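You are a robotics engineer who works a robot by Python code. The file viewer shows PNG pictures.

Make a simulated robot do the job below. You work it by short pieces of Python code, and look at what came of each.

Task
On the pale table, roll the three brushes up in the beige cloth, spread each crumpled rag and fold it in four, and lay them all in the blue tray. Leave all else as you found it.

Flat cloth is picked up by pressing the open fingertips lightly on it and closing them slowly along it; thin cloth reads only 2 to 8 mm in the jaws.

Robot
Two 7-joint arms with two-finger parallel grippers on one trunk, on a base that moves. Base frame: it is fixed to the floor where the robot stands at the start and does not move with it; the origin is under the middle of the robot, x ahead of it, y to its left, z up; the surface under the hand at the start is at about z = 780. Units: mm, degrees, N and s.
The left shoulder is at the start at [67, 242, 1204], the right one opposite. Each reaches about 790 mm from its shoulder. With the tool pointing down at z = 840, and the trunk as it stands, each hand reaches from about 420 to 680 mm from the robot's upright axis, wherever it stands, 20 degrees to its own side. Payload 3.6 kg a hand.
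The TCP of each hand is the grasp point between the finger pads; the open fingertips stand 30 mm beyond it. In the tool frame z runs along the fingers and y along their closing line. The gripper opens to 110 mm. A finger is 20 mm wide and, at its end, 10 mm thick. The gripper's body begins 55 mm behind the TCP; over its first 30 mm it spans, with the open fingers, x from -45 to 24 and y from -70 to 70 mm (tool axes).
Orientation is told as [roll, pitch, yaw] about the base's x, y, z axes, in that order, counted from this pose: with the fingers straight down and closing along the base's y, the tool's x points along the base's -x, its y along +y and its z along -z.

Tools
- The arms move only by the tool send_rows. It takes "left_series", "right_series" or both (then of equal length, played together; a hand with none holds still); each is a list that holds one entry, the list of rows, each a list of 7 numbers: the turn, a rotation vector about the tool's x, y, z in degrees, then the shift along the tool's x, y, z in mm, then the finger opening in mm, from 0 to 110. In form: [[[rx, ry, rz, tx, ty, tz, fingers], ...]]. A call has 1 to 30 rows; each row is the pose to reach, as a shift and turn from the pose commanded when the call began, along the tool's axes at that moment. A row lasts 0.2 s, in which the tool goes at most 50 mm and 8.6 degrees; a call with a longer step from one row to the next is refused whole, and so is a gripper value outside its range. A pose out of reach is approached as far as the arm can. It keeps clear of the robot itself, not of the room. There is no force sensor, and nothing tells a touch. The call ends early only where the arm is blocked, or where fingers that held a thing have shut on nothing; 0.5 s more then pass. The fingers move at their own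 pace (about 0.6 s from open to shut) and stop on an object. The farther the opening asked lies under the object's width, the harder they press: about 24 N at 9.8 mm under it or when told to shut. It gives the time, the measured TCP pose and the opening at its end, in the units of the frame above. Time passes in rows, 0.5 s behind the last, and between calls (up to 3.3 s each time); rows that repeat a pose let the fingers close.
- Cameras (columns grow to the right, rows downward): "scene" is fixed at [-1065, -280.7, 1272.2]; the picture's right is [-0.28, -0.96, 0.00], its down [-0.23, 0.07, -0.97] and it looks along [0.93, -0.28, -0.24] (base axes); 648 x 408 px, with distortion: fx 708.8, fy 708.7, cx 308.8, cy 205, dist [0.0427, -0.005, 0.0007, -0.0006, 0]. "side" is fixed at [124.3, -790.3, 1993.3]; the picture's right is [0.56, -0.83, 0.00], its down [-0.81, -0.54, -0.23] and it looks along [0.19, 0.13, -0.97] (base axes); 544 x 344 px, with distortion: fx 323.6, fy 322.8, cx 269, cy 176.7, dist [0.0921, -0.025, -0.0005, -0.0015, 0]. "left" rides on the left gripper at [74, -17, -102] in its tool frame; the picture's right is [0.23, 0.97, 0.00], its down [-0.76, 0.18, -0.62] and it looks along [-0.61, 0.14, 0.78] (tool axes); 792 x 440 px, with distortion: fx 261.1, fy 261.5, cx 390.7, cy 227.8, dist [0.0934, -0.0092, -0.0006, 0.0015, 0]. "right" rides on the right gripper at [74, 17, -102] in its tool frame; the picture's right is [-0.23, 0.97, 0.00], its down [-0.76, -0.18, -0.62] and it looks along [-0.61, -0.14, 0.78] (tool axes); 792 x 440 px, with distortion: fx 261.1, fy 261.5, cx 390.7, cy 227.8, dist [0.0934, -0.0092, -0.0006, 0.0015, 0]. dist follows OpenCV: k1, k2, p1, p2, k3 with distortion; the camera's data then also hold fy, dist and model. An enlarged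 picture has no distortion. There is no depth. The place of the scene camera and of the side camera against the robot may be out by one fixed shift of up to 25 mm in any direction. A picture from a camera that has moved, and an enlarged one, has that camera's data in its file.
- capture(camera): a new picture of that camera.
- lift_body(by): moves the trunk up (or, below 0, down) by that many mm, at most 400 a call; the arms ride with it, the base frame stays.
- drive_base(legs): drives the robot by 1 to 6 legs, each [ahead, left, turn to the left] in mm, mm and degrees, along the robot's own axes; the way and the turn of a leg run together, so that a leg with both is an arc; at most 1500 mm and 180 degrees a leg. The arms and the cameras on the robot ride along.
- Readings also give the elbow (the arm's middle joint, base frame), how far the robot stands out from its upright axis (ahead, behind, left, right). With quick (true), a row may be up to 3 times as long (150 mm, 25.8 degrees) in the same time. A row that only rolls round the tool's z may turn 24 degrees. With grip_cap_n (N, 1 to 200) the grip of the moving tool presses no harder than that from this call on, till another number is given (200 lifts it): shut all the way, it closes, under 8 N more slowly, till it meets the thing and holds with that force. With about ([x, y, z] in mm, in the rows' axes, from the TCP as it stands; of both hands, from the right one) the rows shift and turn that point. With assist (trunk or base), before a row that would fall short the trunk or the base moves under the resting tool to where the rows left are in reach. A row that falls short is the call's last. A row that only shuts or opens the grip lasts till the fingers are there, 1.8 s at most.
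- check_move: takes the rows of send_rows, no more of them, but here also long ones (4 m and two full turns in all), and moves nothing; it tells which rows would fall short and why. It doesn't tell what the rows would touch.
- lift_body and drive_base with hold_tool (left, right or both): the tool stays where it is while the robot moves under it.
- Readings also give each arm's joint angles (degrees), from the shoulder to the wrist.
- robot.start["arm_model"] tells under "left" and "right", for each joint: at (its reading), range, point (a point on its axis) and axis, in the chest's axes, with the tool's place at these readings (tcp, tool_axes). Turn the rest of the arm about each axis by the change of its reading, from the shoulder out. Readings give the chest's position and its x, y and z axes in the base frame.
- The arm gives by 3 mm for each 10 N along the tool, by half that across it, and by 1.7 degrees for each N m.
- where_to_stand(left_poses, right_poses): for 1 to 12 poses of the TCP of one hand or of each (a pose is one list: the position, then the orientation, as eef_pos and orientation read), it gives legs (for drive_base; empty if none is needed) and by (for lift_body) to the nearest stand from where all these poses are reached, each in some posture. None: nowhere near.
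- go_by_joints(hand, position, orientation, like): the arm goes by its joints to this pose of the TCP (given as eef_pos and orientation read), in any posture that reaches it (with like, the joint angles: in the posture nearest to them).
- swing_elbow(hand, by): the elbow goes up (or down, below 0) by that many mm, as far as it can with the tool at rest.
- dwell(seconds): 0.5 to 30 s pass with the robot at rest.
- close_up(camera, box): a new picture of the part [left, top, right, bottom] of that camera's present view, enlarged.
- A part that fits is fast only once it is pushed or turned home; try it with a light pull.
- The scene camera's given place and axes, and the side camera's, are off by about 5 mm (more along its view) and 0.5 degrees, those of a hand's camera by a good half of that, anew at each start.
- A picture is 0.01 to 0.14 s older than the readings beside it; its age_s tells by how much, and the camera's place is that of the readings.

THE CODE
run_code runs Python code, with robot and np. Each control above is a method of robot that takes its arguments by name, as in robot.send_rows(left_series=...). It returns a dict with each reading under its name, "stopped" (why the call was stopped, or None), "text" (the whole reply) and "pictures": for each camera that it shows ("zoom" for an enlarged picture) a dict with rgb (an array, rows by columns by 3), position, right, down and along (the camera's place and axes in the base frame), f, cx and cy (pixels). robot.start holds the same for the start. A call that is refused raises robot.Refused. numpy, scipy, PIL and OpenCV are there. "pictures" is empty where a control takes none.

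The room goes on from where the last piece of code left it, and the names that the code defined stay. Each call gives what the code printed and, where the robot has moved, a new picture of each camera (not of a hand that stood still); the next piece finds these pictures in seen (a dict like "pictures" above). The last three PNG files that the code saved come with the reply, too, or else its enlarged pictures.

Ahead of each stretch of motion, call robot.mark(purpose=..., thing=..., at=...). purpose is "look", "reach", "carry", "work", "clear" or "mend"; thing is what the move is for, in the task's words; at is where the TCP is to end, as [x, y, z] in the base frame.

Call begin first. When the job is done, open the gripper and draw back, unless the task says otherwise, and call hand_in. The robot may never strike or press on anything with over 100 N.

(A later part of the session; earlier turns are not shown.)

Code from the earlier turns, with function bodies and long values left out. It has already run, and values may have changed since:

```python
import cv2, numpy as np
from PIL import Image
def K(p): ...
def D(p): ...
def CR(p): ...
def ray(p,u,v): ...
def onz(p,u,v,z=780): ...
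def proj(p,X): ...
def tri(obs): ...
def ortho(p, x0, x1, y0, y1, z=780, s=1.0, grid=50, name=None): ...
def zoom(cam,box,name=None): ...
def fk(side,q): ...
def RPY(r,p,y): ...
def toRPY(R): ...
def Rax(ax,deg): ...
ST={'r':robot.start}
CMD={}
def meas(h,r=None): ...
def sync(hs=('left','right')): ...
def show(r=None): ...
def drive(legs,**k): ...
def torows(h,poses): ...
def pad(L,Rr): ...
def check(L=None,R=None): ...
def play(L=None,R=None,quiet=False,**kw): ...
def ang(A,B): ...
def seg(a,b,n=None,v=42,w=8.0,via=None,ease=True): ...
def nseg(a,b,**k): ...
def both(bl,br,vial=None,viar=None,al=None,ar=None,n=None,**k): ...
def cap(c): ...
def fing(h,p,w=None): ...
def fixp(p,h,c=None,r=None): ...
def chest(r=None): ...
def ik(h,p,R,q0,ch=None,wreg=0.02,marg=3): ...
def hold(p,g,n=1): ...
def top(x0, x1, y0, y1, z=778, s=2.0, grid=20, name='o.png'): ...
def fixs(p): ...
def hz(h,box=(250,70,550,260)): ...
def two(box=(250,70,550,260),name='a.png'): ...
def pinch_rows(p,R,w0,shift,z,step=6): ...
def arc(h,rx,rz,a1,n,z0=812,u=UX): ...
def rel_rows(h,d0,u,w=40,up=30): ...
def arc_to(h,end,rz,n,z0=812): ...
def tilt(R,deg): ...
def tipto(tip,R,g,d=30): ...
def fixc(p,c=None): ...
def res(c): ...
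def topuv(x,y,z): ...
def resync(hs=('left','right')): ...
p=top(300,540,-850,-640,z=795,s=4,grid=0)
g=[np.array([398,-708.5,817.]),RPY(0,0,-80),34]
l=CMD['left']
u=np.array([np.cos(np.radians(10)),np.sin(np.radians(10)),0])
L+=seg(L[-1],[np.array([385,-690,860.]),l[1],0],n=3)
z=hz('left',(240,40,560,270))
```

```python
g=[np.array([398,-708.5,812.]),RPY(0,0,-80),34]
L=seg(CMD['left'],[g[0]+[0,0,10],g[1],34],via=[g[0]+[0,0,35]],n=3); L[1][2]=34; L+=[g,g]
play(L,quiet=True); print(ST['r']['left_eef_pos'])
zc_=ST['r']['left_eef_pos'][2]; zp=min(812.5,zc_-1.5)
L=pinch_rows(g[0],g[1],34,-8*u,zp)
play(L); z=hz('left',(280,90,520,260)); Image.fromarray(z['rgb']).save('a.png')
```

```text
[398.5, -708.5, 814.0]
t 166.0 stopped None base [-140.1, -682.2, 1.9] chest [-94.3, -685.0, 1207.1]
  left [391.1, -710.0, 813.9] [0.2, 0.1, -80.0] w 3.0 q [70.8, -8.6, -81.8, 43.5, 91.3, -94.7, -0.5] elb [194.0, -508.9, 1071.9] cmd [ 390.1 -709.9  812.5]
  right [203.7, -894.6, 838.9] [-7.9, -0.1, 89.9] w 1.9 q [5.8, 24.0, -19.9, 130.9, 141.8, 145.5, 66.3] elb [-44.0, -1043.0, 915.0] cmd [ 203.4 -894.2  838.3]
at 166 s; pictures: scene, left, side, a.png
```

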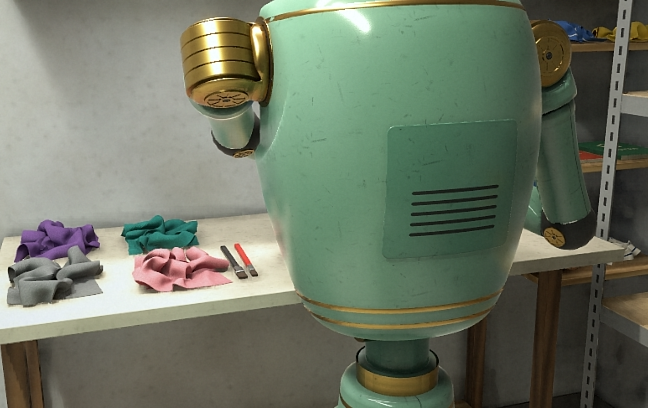

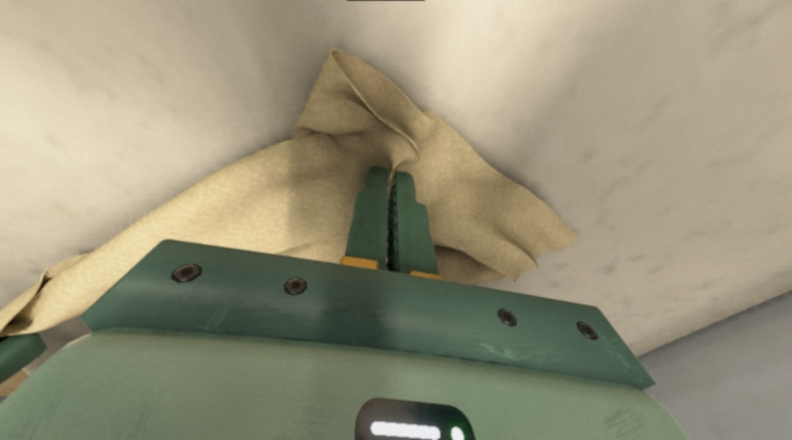

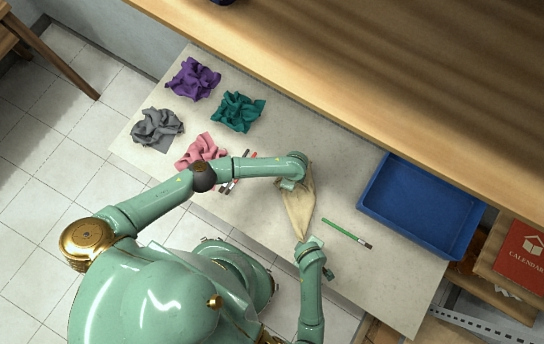

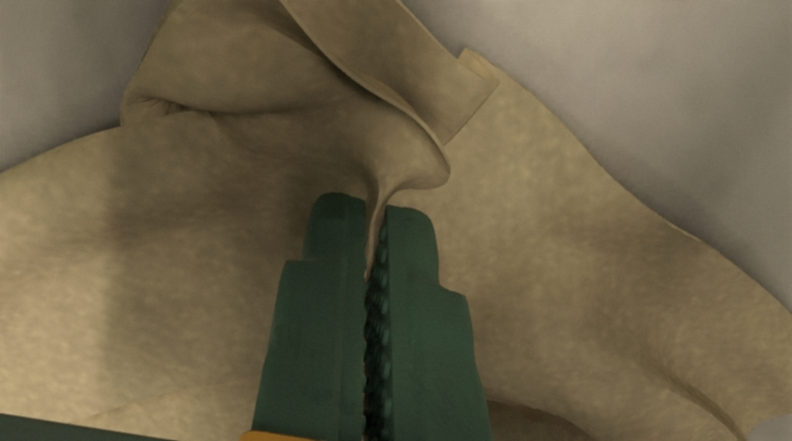

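```python
l=CMD['left']
L=seg(l,[np.array([340,-645,880.]),RPY(0,0,-80),0],via=[[385,-700,860]],n=5)
play(L); z=hz('left',(200,20,600,270)); Image.fromarray(z['rgb']).save('a.png'); top(140,620,-960,-520,z=785,s=2,grid=20);
```

```text
t 167.4 stopped None base [-140.1, -682.2, 1.9] chest [-94.2, -684.9, 1207.2]
  left [339.2, -646.3, 879.7] [-0.1, -0.1, -80.0] w 3.0 q [75.2, 13.2, -84.0, 83.5, 102.5, -106.9, 21.7] elb [204.1, -390.0, 1090.2] cmd [ 340. -645.  880.]
  right [203.7, -893.6, 839.1] [-8.0, -0.2, 89.9] w 1.9 q [5.7, 23.9, -19.9, 130.8, 141.8, 145.4, 66.3] elb [-45.0, -1042.0, 914.9] cmd [ 203.4 -894.2  838.3]
at 168 s; pictures: scene, left, side, a.png, o.png
```

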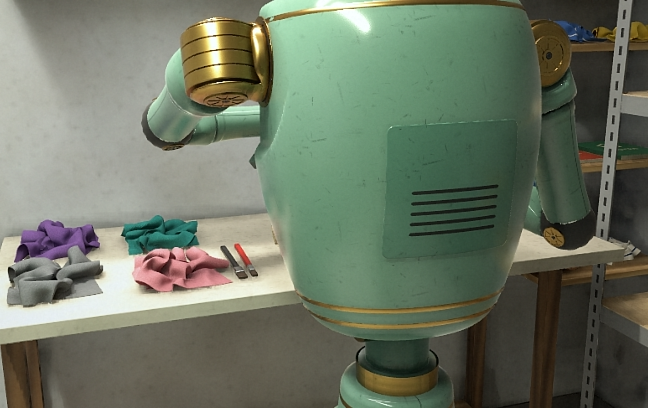

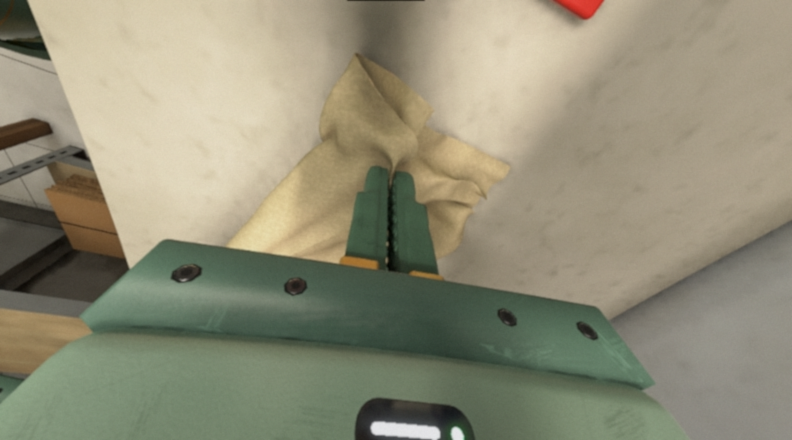

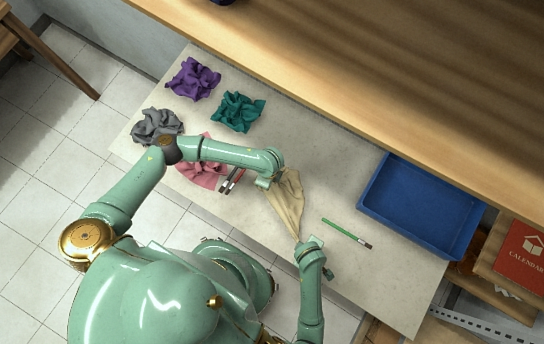

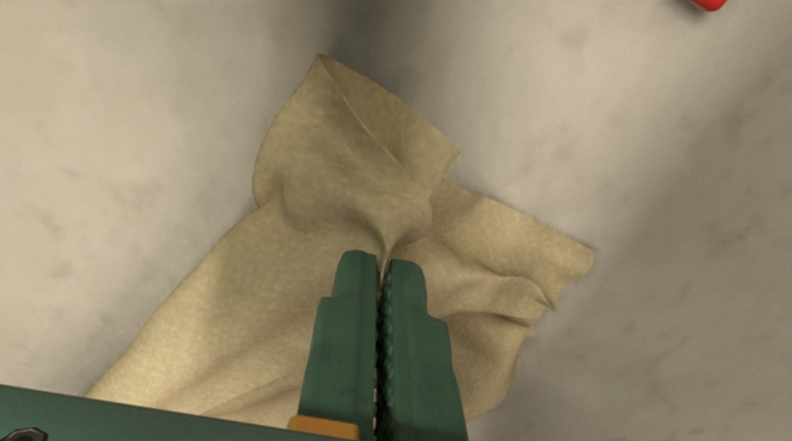

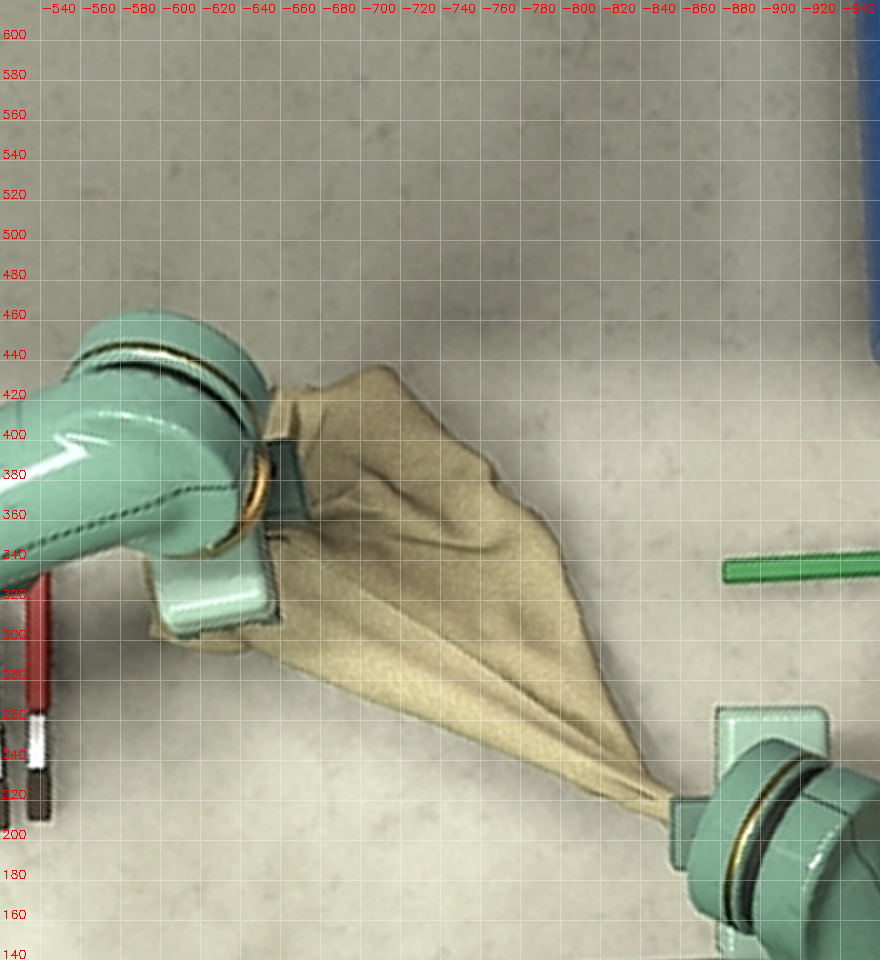

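```python
resync()
r_=CMD['right']; R=[[r_[0]+[0,0,-6],r_[1],20]]
R+=seg(R[-1],[np.array([390,-800,900.]),RPY(0,0,92),36],via=[r_[0]+[0,0,80]])
L=hold(CMD['left'],0,2)+seg(CMD['left'],[np.array([285,-630,862.]),tilt(RPY(0,0,-88),-42),0],n=7)
check(L,R); play(L,R);  top(140,560,-960,-520,z=785,s=2.2,grid=20);
```

```text
every row is in reach
t 169.8 stopped None base [-140.1, -682.2, 1.9] chest [-94.1, -685.0, 1207.3]
  left [286.0, -628.5, 862.8] [42.1, 0.2, -87.9] w 2.7 q [67.2, 21.3, -100.6, 116.2, 50.8, -113.1, 47.9] elb [171.8, -347.9, 1049.0] cmd [ 285. -630.  862.]
  right [390.4, -800.9, 899.0] [0.1, -0.2, 92.0] w 35.9 q [49.7, 8.4, -32.3, 83.2, 145.3, 153.3, 59.3] elb [161.2, -948.8, 990.9] cmd [ 390. -800.  900.]
at 170 s; pictures: scene, right, left, side, o.png
```

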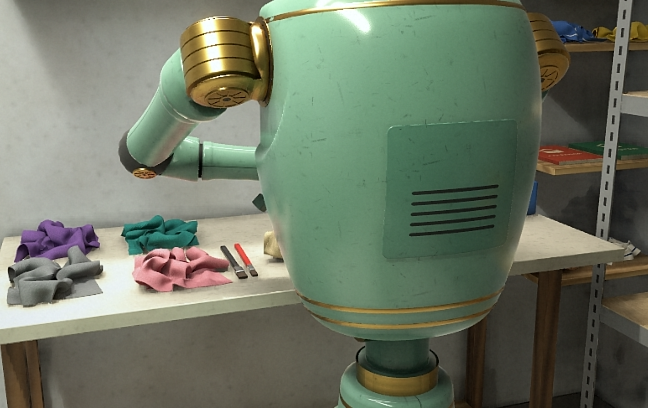

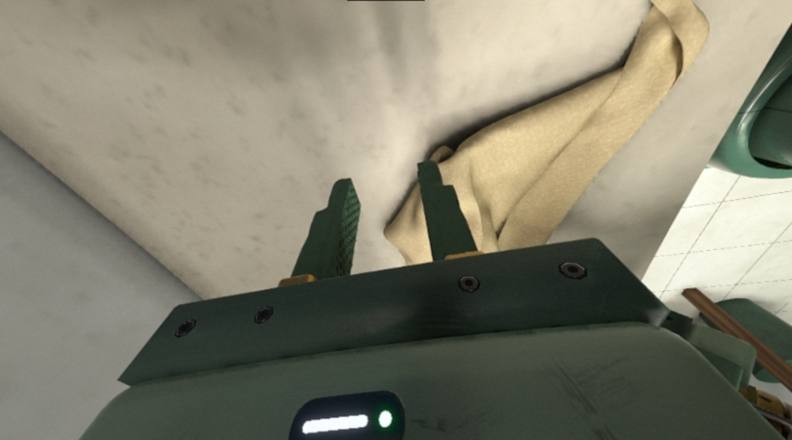

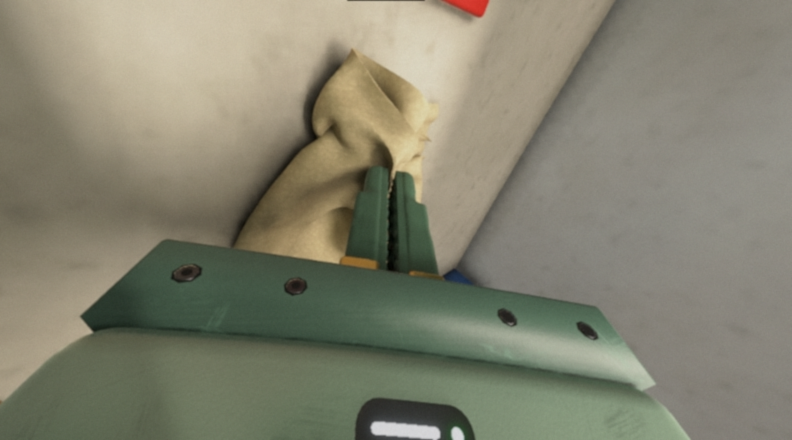

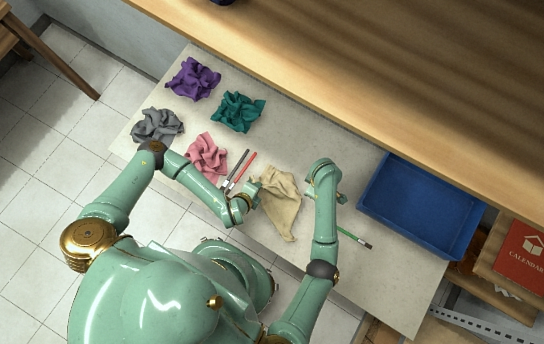

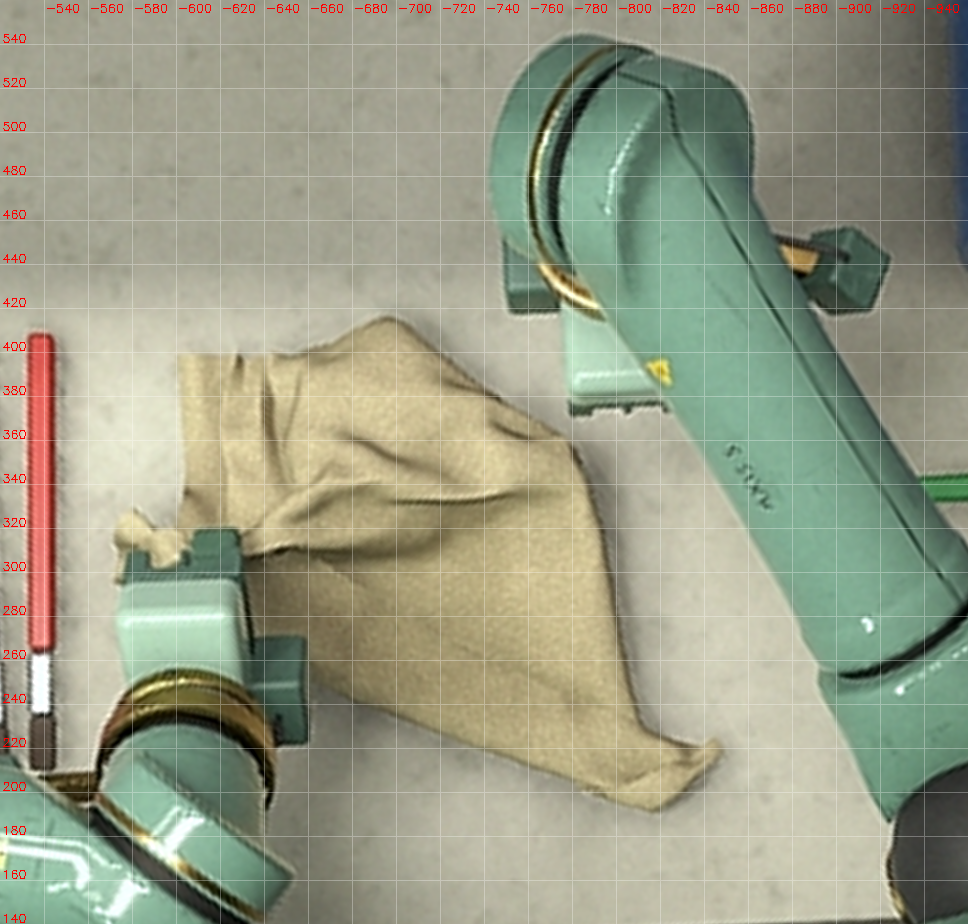

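```python
resync()
gr=[np.array([383,-624,850.]),RPY(0,0,179),34]
gl=[np.array([262,-612,852.]),Rax([0,0,1],-15)@tilt(RPY(0,0,-88),-42),0]
L,R=both(gl,gr); print(len(L))
check(L,R+seg(gr,[gr[0]+[0,0,-42],gr[1],34],n=2));
```

```text
12
every row is in reach
at 170 s; pictures: scene, side
```

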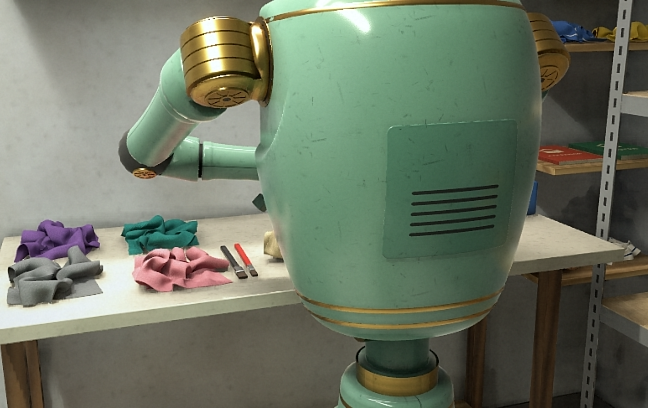

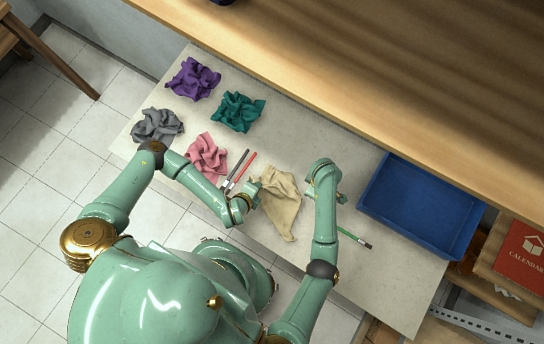

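```python
play(L,R); z=hz('right',(240,40,560,270)); Image.fromarray(z['rgb']).save('a.png')
```

```text
t 172.6 stopped None base [-140.1, -682.2, 1.9] chest [-93.9, -684.7, 1206.7]
  left [262.6, -612.5, 851.9] [41.8, -0.2, -102.9] w 2.7 q [70.5, 29.6, -108.2, 123.4, 38.4, -95.3, 34.0] elb [163.1, -305.0, 1067.1] cmd [ 262. -612.  852.]
  right [383.2, -624.0, 849.7] [0.3, -0.2, 179.0] w 32.9 q [54.5, -18.4, -34.4, 50.9, 151.0, 123.1, -1.5] elb [159.0, -805.0, 1024.0] cmd [ 383. -624.  850.]
at 173 s; pictures: scene, right, left, side, a.png
```

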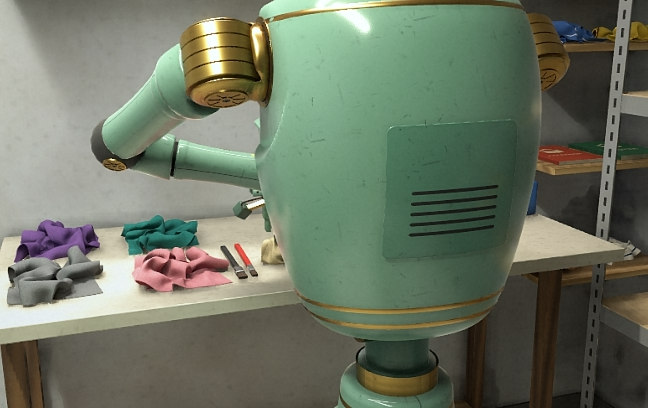

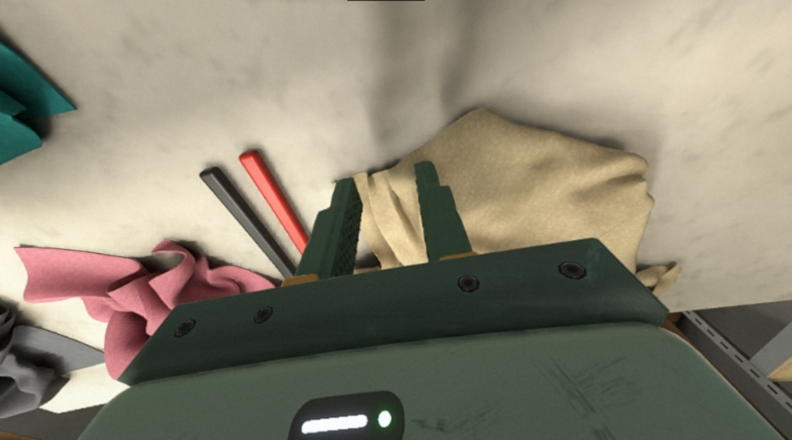

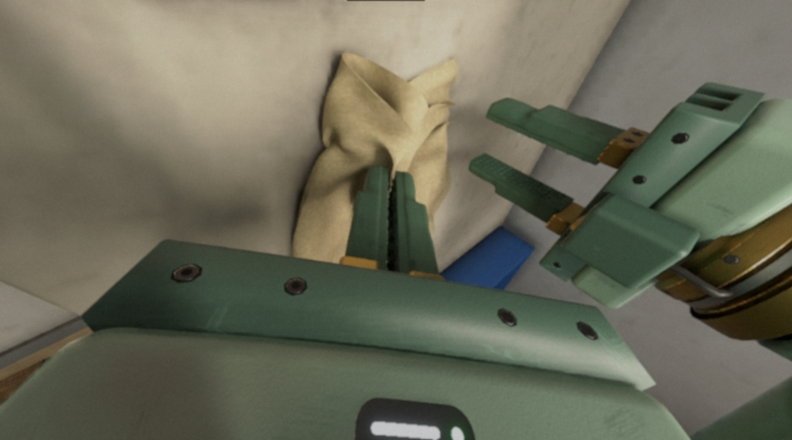

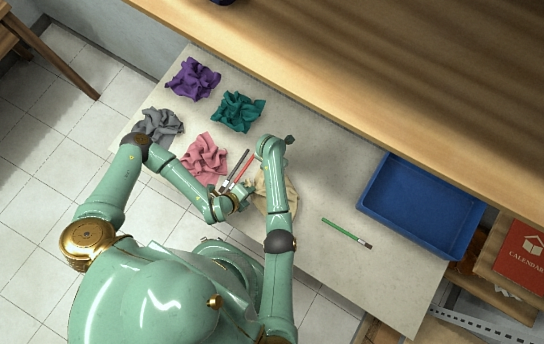

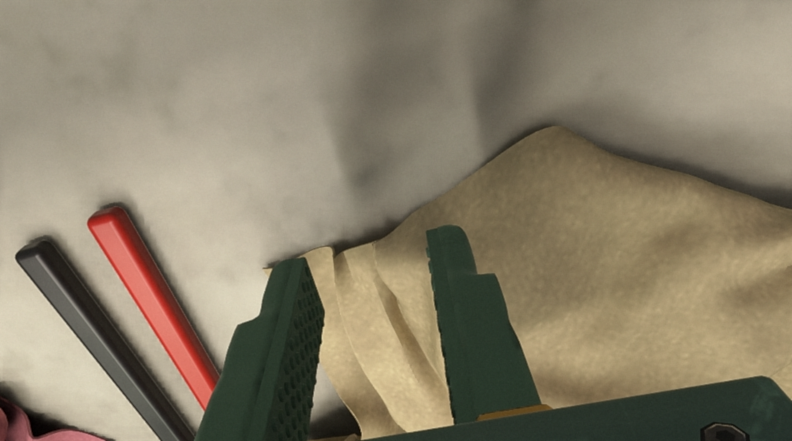

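```python
c=onz(z,263,268,782); print(c,onz(z,332,247,786),onz(z,362,438,790))
g=[np.array([c[0]-13,c[1]-22,808.]),RPY(0,0,179),34]
R=seg(CMD['right'],[g[0]+[0,0,8],g[1],34],n=2)+[g,g]
play(R=R,quiet=True); print(ST['r']['right_eef_pos'])
zp=min(g[0][2]+1,ST['r']['right_eef_pos'][2]-2.5)
R=pinch_rows(g[0],g[1],34,[0,-4,0],zp)
play(R=R); two((250,60,550,260));
```

```text
[ 375.26935709 -580.3714404   782.        ] [ 379.00211578 -608.10880955  786.        ] [ 287.11336116 -594.01634599  790.        ]
[362.6, -601.8, 811.4]
t 176.0 stopped None base [-140.1, -682.2, 1.9] chest [-94.8, -685.0, 1206.5]
  left [262.1, -612.4, 852.0] [41.8, -0.1, -102.9] w 2.7 q [70.4, 29.6, -108.2, 123.4, 38.4, -95.3, 34.0] elb [163.1, -305.0, 1067.1] cmd [ 262. -612.  852.]
  right [363.6, -605.1, 813.9] [-0.1, 0.2, 178.8] w 3.0 q [50.1, -21.9, -32.2, 47.7, 149.1, 115.1, 3.0] elb [139.1, -789.2, 1012.2] cmd [ 362.3 -606.4  808.9]
at 176 s; pictures: scene, right, side, a.png
```

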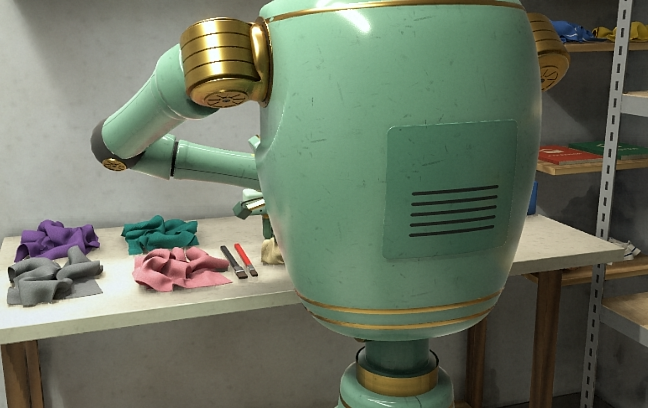

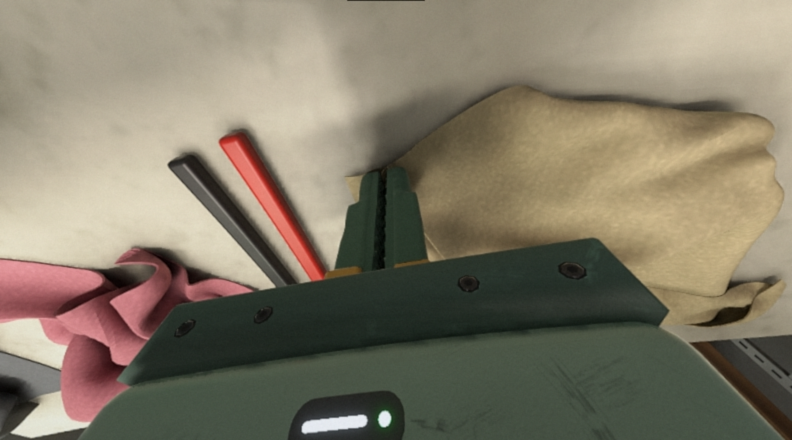

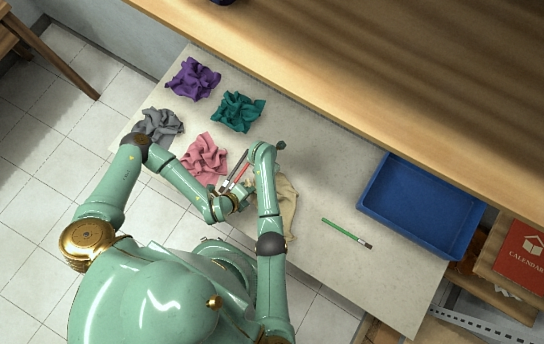

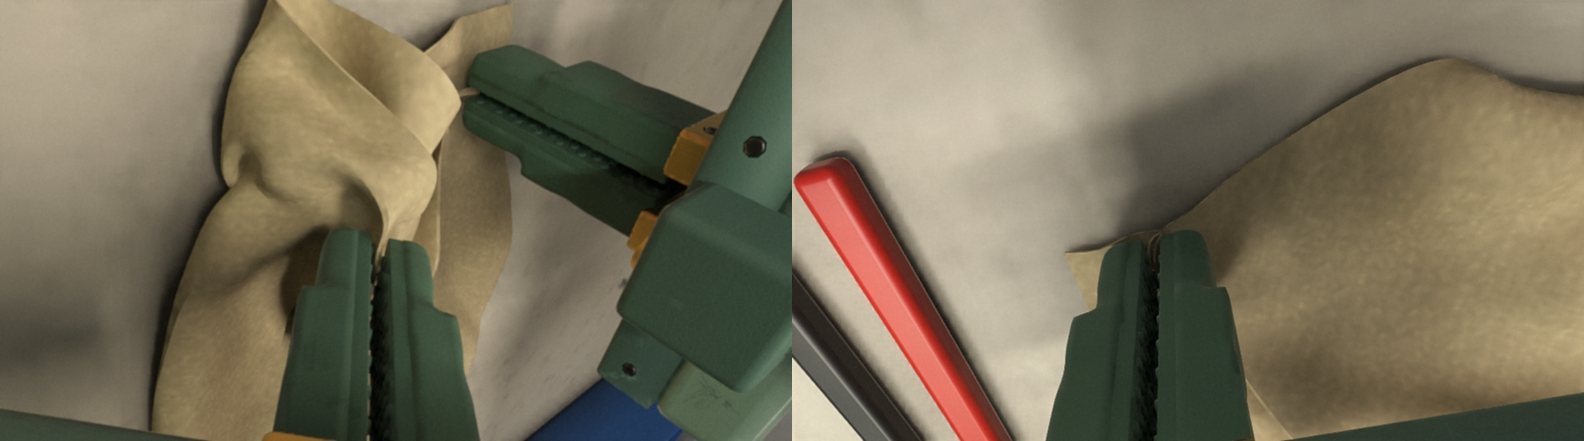

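```python
play(L=[CMD['left']],grip_cap_n=6,quiet=True)
gl=[np.array([290,-605,900.]),Rax([1,0,0],-12)@tilt(RPY(0,0,-88),-20),0]
gr=[np.array([325,-765,895.]),RPY(0,0,125),0]
L,R=both(gl,gr,vial=[[250,-595,880]],viar=[[385,-700,870]],v=22)
print(len(L),[round(float(np.linalg.norm(a[0]+30*a[1][:,2]-b[0]-30*b[1][:,2]))) for a,b in zip(L,R)]); check(L,R)
play(L,R); two((220,40,580,280)); top(140,560,-960,-520,z=785,s=2.2,grid=20);
```

```text
10 [97, 101, 108, 115, 121, 128, 135, 143, 151, 157]
every row is in reach
t 179.1 stopped None base [-140.1, -682.2, 1.9] chest [-93.7, -684.8, 1206.3]
  left [290.1, -605.1, 900.0] [19.4, -12.3, -88.0] w 2.2 q [80.6, 33.3, -96.7, 118.8, 74.1, -84.5, 28.8] elb [177.0, -287.0, 1120.0] cmd [ 290. -605.  900.]
  right [325.0, -764.7, 895.6] [0.0, 0.0, 125.1] w 1.9 q [44.7, 10.0, -39.9, 97.6, 138.6, 165.3, 28.7] elb [140.0, -954.9, 970.1] cmd [ 325. -765.  895.]
at 179 s; pictures: scene, right, left, side, a.png, o.png
```

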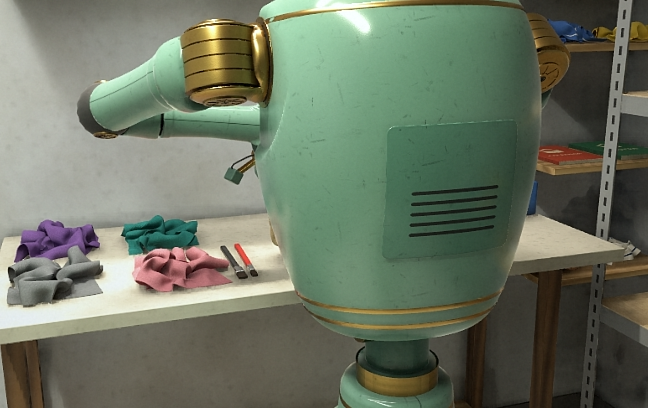

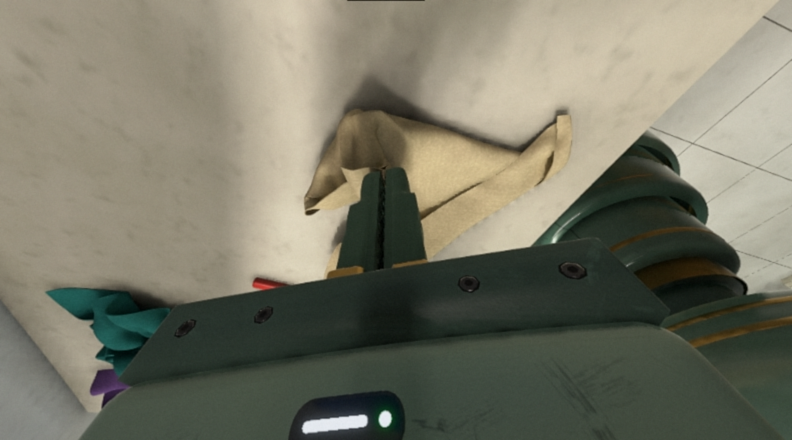

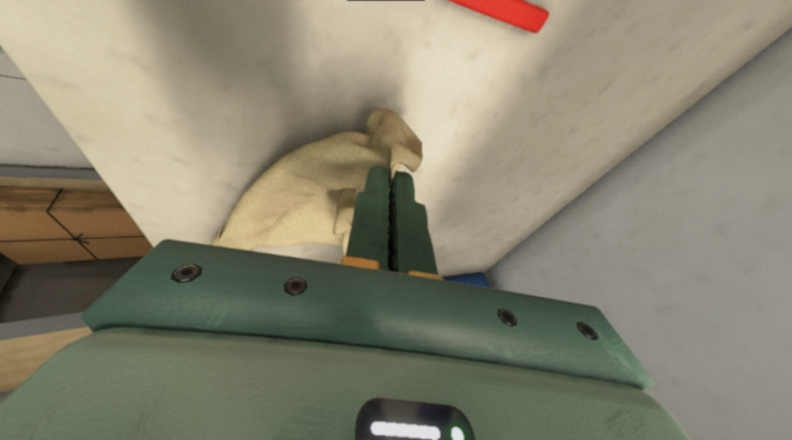

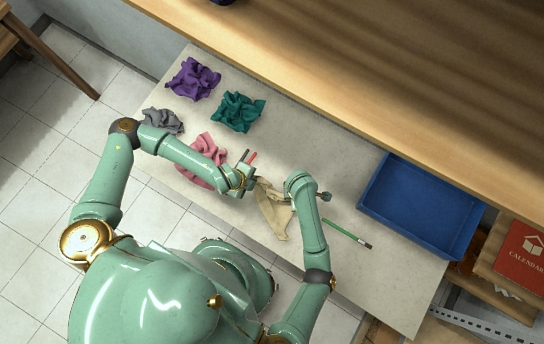

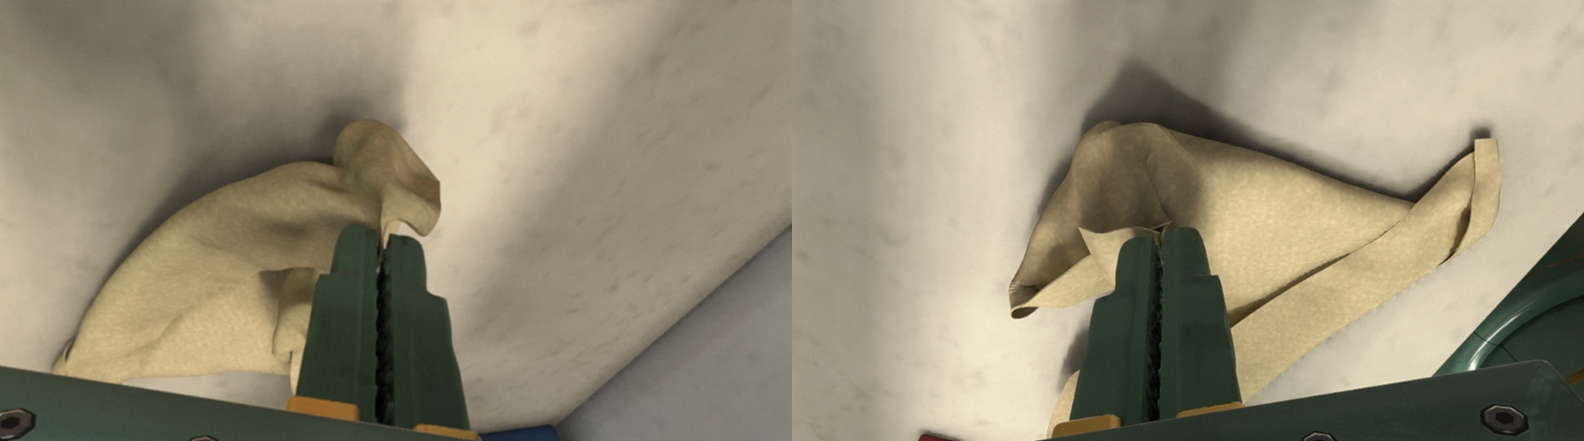

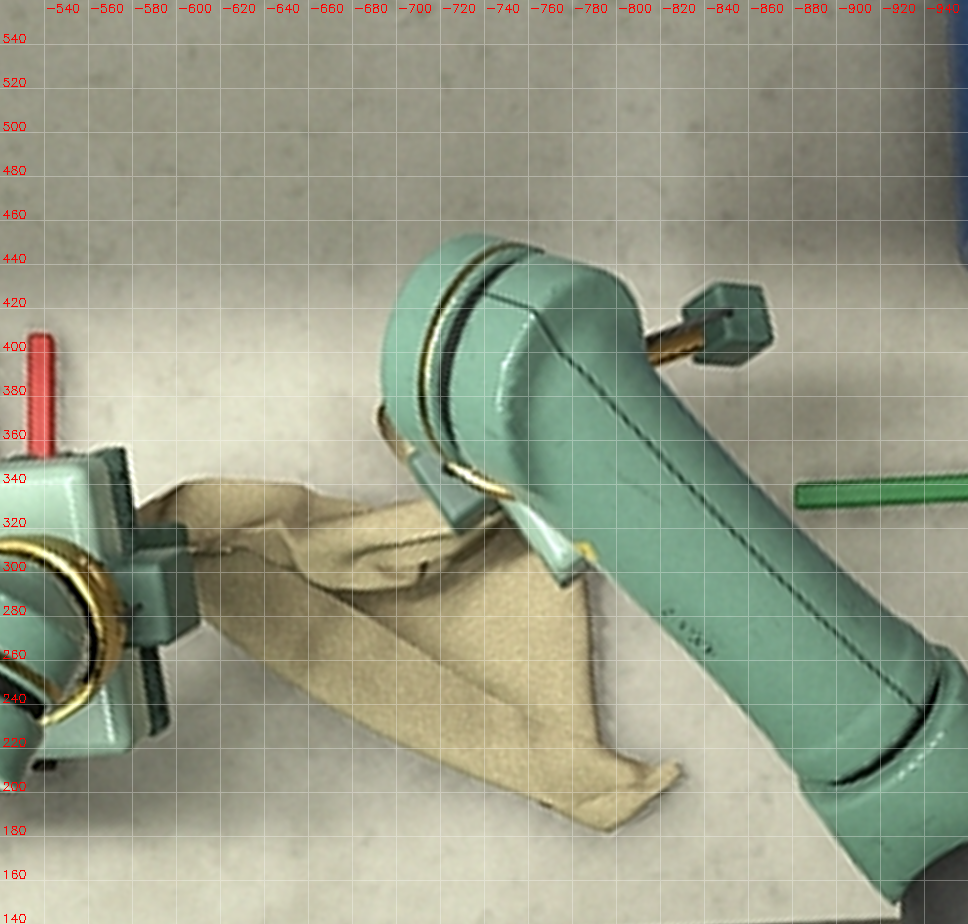

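```python
resync()
gl=tipto([470,-588,1112],tilt(RPY(0,0,-88),-55),0); gr=tipto([478,-853,1112],tilt(RPY(0,0,92),-55),0)
L,R=both(gl,gr,vial=[[320,-598,1020]],viar=[[340,-830,1000]],v=30)
print(len(L),[round(float(np.linalg.norm(a[0]+30*a[1][:,2]-b[0]-30*b[1][:,2]))) for a,b in zip(L,R)]); check(L,R)
play(L,R,grip_cap_n=200); top(300,700,-960,-480,z=785,s=1.8,grid=20);
```

```text
11 [165, 180, 193, 206, 217, 228, 237, 246, 254, 261, 265]
every row is in reach
t 181.8 stopped None base [-140.1, -682.2, 1.9] chest [-94.0, -684.9, 1207.3]
  left [444.3, -594.9, 1130.3] [55.0, -0.8, -89.0] w 1.9 q [102.3, 26.8, -89.4, 107.4, 70.8, -98.7, 23.9] elb [204.0, -319.1, 1230.1] cmd [ 445.4 -588.8 1129.2]
  right [453.0, -848.3, 1129.3] [-54.8, -0.3, 92.8] w 1.9 q [48.6, -1.6, -9.9, 114.8, 132.0, 126.9, 53.3] elb [159.0, -904.9, 989.8] cmd [ 453.4 -853.8 1129.2]
at 182 s; pictures: scene, right, left, side, o.png
```

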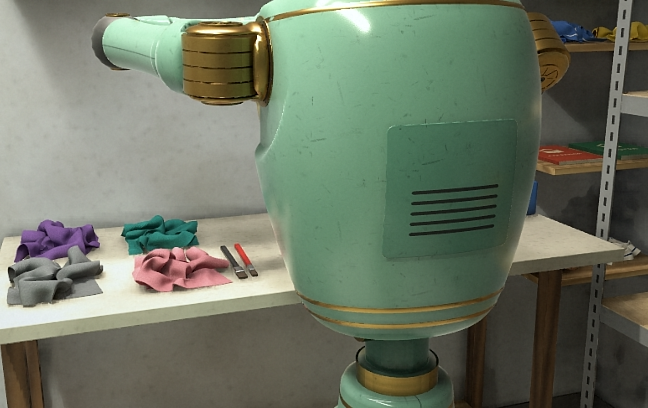

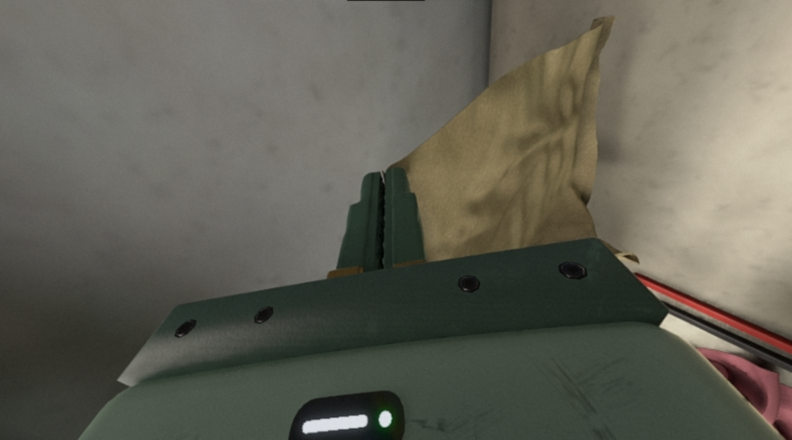

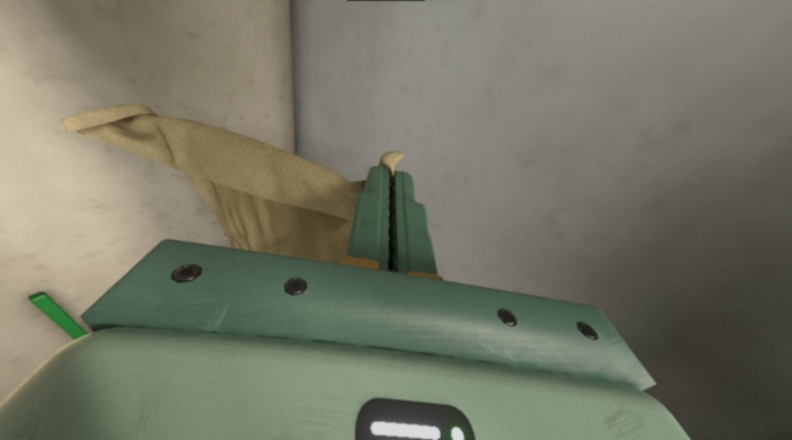

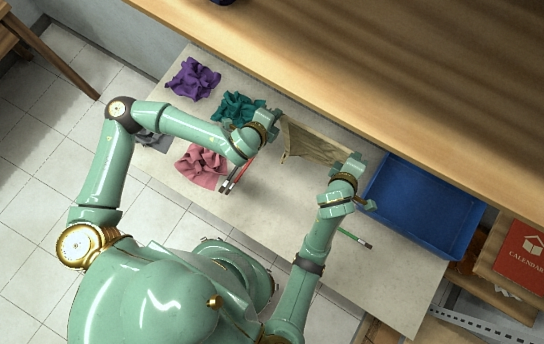

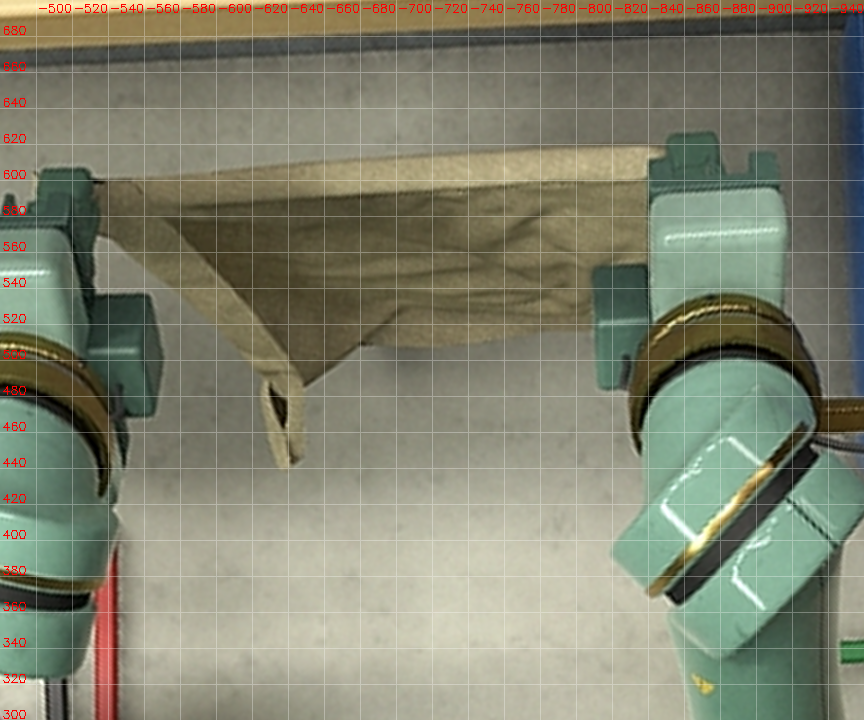

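```python
L=[[CMD['left'][0]+[0,-9,0],CMD['left'][1],0]]; R=[[CMD['right'][0]+[0,9,0],CMD['right'][1],0]]
play(L,R); a=hz('left',(40,70,280,230)); b=hz('right',(480,0,720,270))
Image.fromarray(np.hstack([a['rgb'][:440],b['rgb'][:440]])).save('a.png'); top(400,660,-900,-500,z=785,s=3,grid=20);
```

```text
t 185.7 stopped None base [-140.1, -682.2, 1.9] chest [-93.9, -684.8, 1207.3]
  left [445.3, -599.0, 1129.6] [55.0, -0.3, -88.3] w 1.9 q [102.4, 25.4, -89.6, 106.5, 71.2, -100.0, 25.0] elb [207.1, -326.1, 1231.1] cmd [ 445.4 -597.8 1129.2]
  right [453.9, -843.9, 1129.4] [-54.9, 0.2, 92.0] w 1.9 q [48.8, -2.3, -10.8, 114.4, 130.3, 126.7, 54.0] elb [159.0, -901.0, 990.0] cmd [ 453.4 -844.8 1129.2]
at 186 s; pictures: scene, right, left, side, a.png, o.png
```

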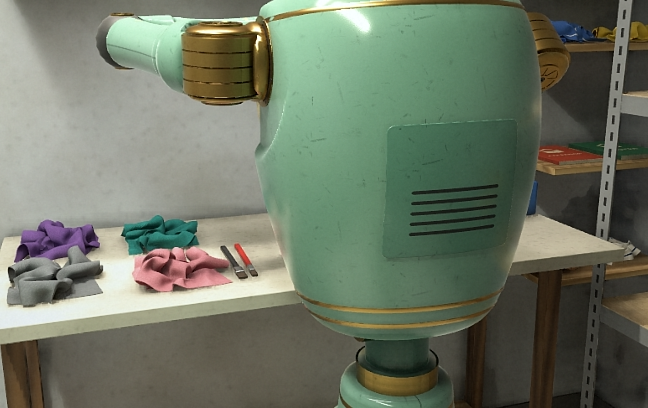

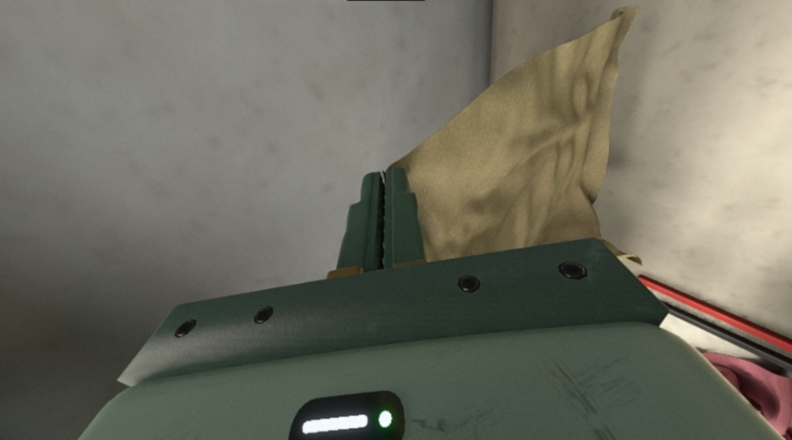

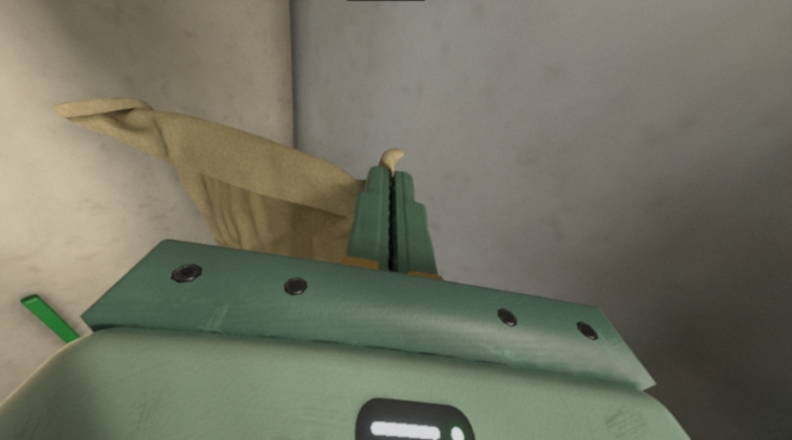

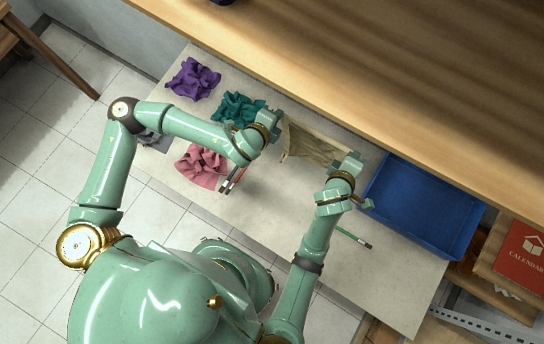

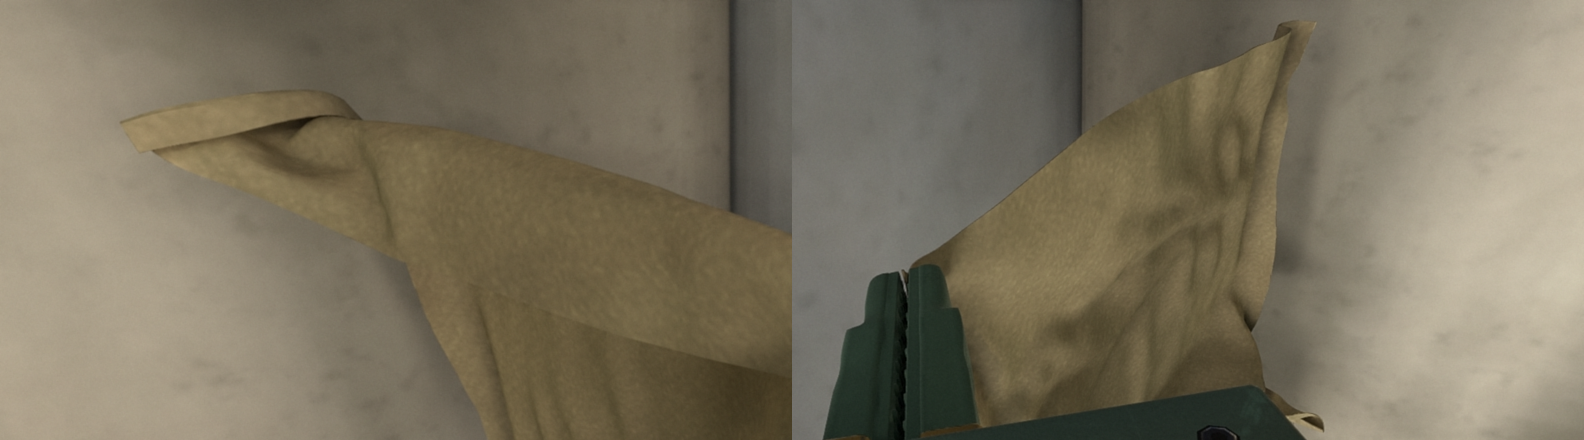

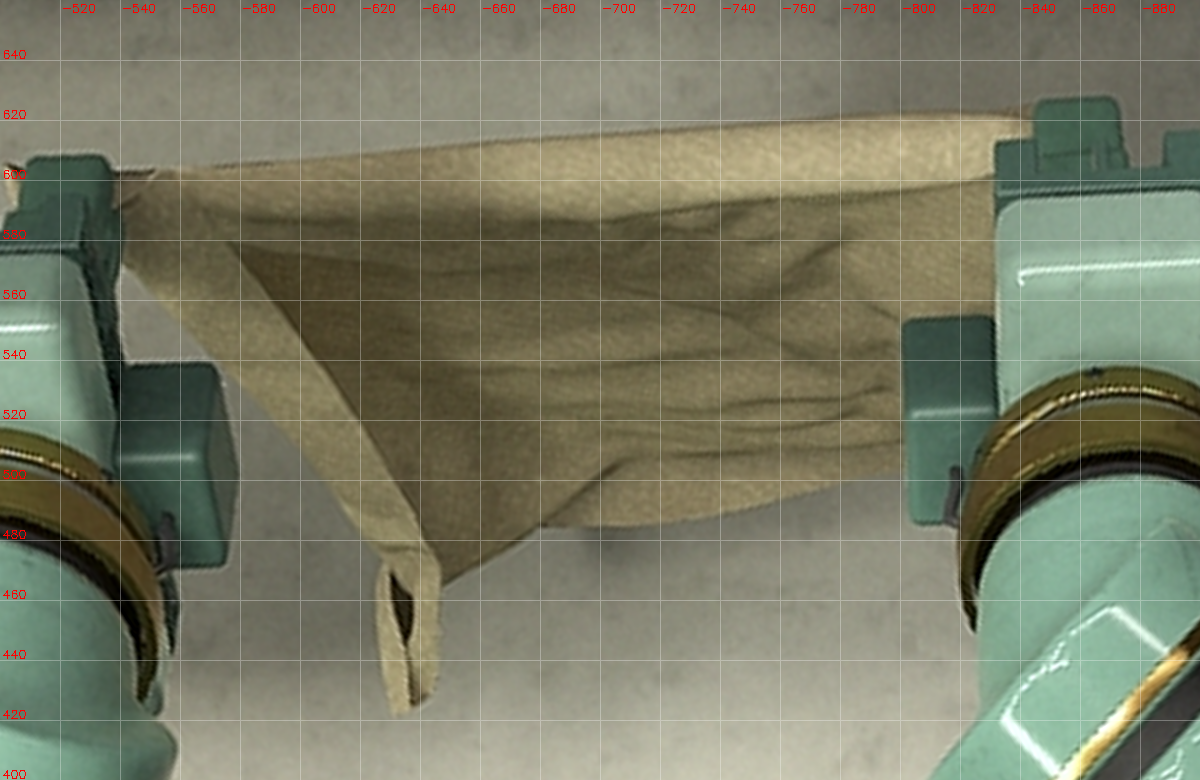

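```python
def tipof(c): return c[0]+30*c[1][:,2]
def laydown(cl,cr,endl,endr,t0,t1,n,sag=0.0,yawl=-88,yawr=92,g=0):
    al,ar=tipof(cl),tipof(cr); L=[];R=[]
    w_=np.ones(n); w_[0]=w_[-1]=0.55
    for s in np.cumsum(w_)/w_.sum():
        sz=s+sag*s*(1-s)
        for a,e,yw,O in((al,np.array(endl,float),yawl,L),(ar,np.array(endr,float),yawr,R)):
            p=a+(e-a)*s; p[2]=a[2]+(e[2]-a[2])*sz
            O.append(tipto(p,tilt(RPY(0,0,yw),t0+(t1-t0)*s),g))
    return L,R
L0,R0_=both(tipto([500,-597,1095],CMD['left'][1],0),tipto([508,-843,1095],CMD['right'][1],0),n=2)
L,R=laydown(L0[-1],R0_[-1],[180,-598,792],[188,-844,792],-55,0,16,sag=0.1)
check(L0+L,R0_+R); play(L0+L,R0_+R); top(120,560,-940,-500,z=782,s=2,grid=20);
```

```text
every row is in reach
t 190.3 stopped None base [-140.1, -682.2, 1.9] chest [-93.9, -684.9, 1206.8]
  left [181.3, -599.7, 822.4] [0.1, -0.4, -87.7] w 1.9 q [75.1, 26.8, -105.4, 117.7, 87.4, -93.0, 35.2] elb [180.1, -319.0, 1086.0] cmd [ 180. -598.  822.]
  right [188.2, -843.3, 822.6] [-0.2, -0.4, 91.8] w 1.9 q [9.9, 17.9, -27.9, 125.2, 128.8, 160.0, 57.2] elb [-25.9, -1008.0, 905.2] cmd [ 188. -844.  822.]
at 190 s; pictures: scene, right, left, side, o.png
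```

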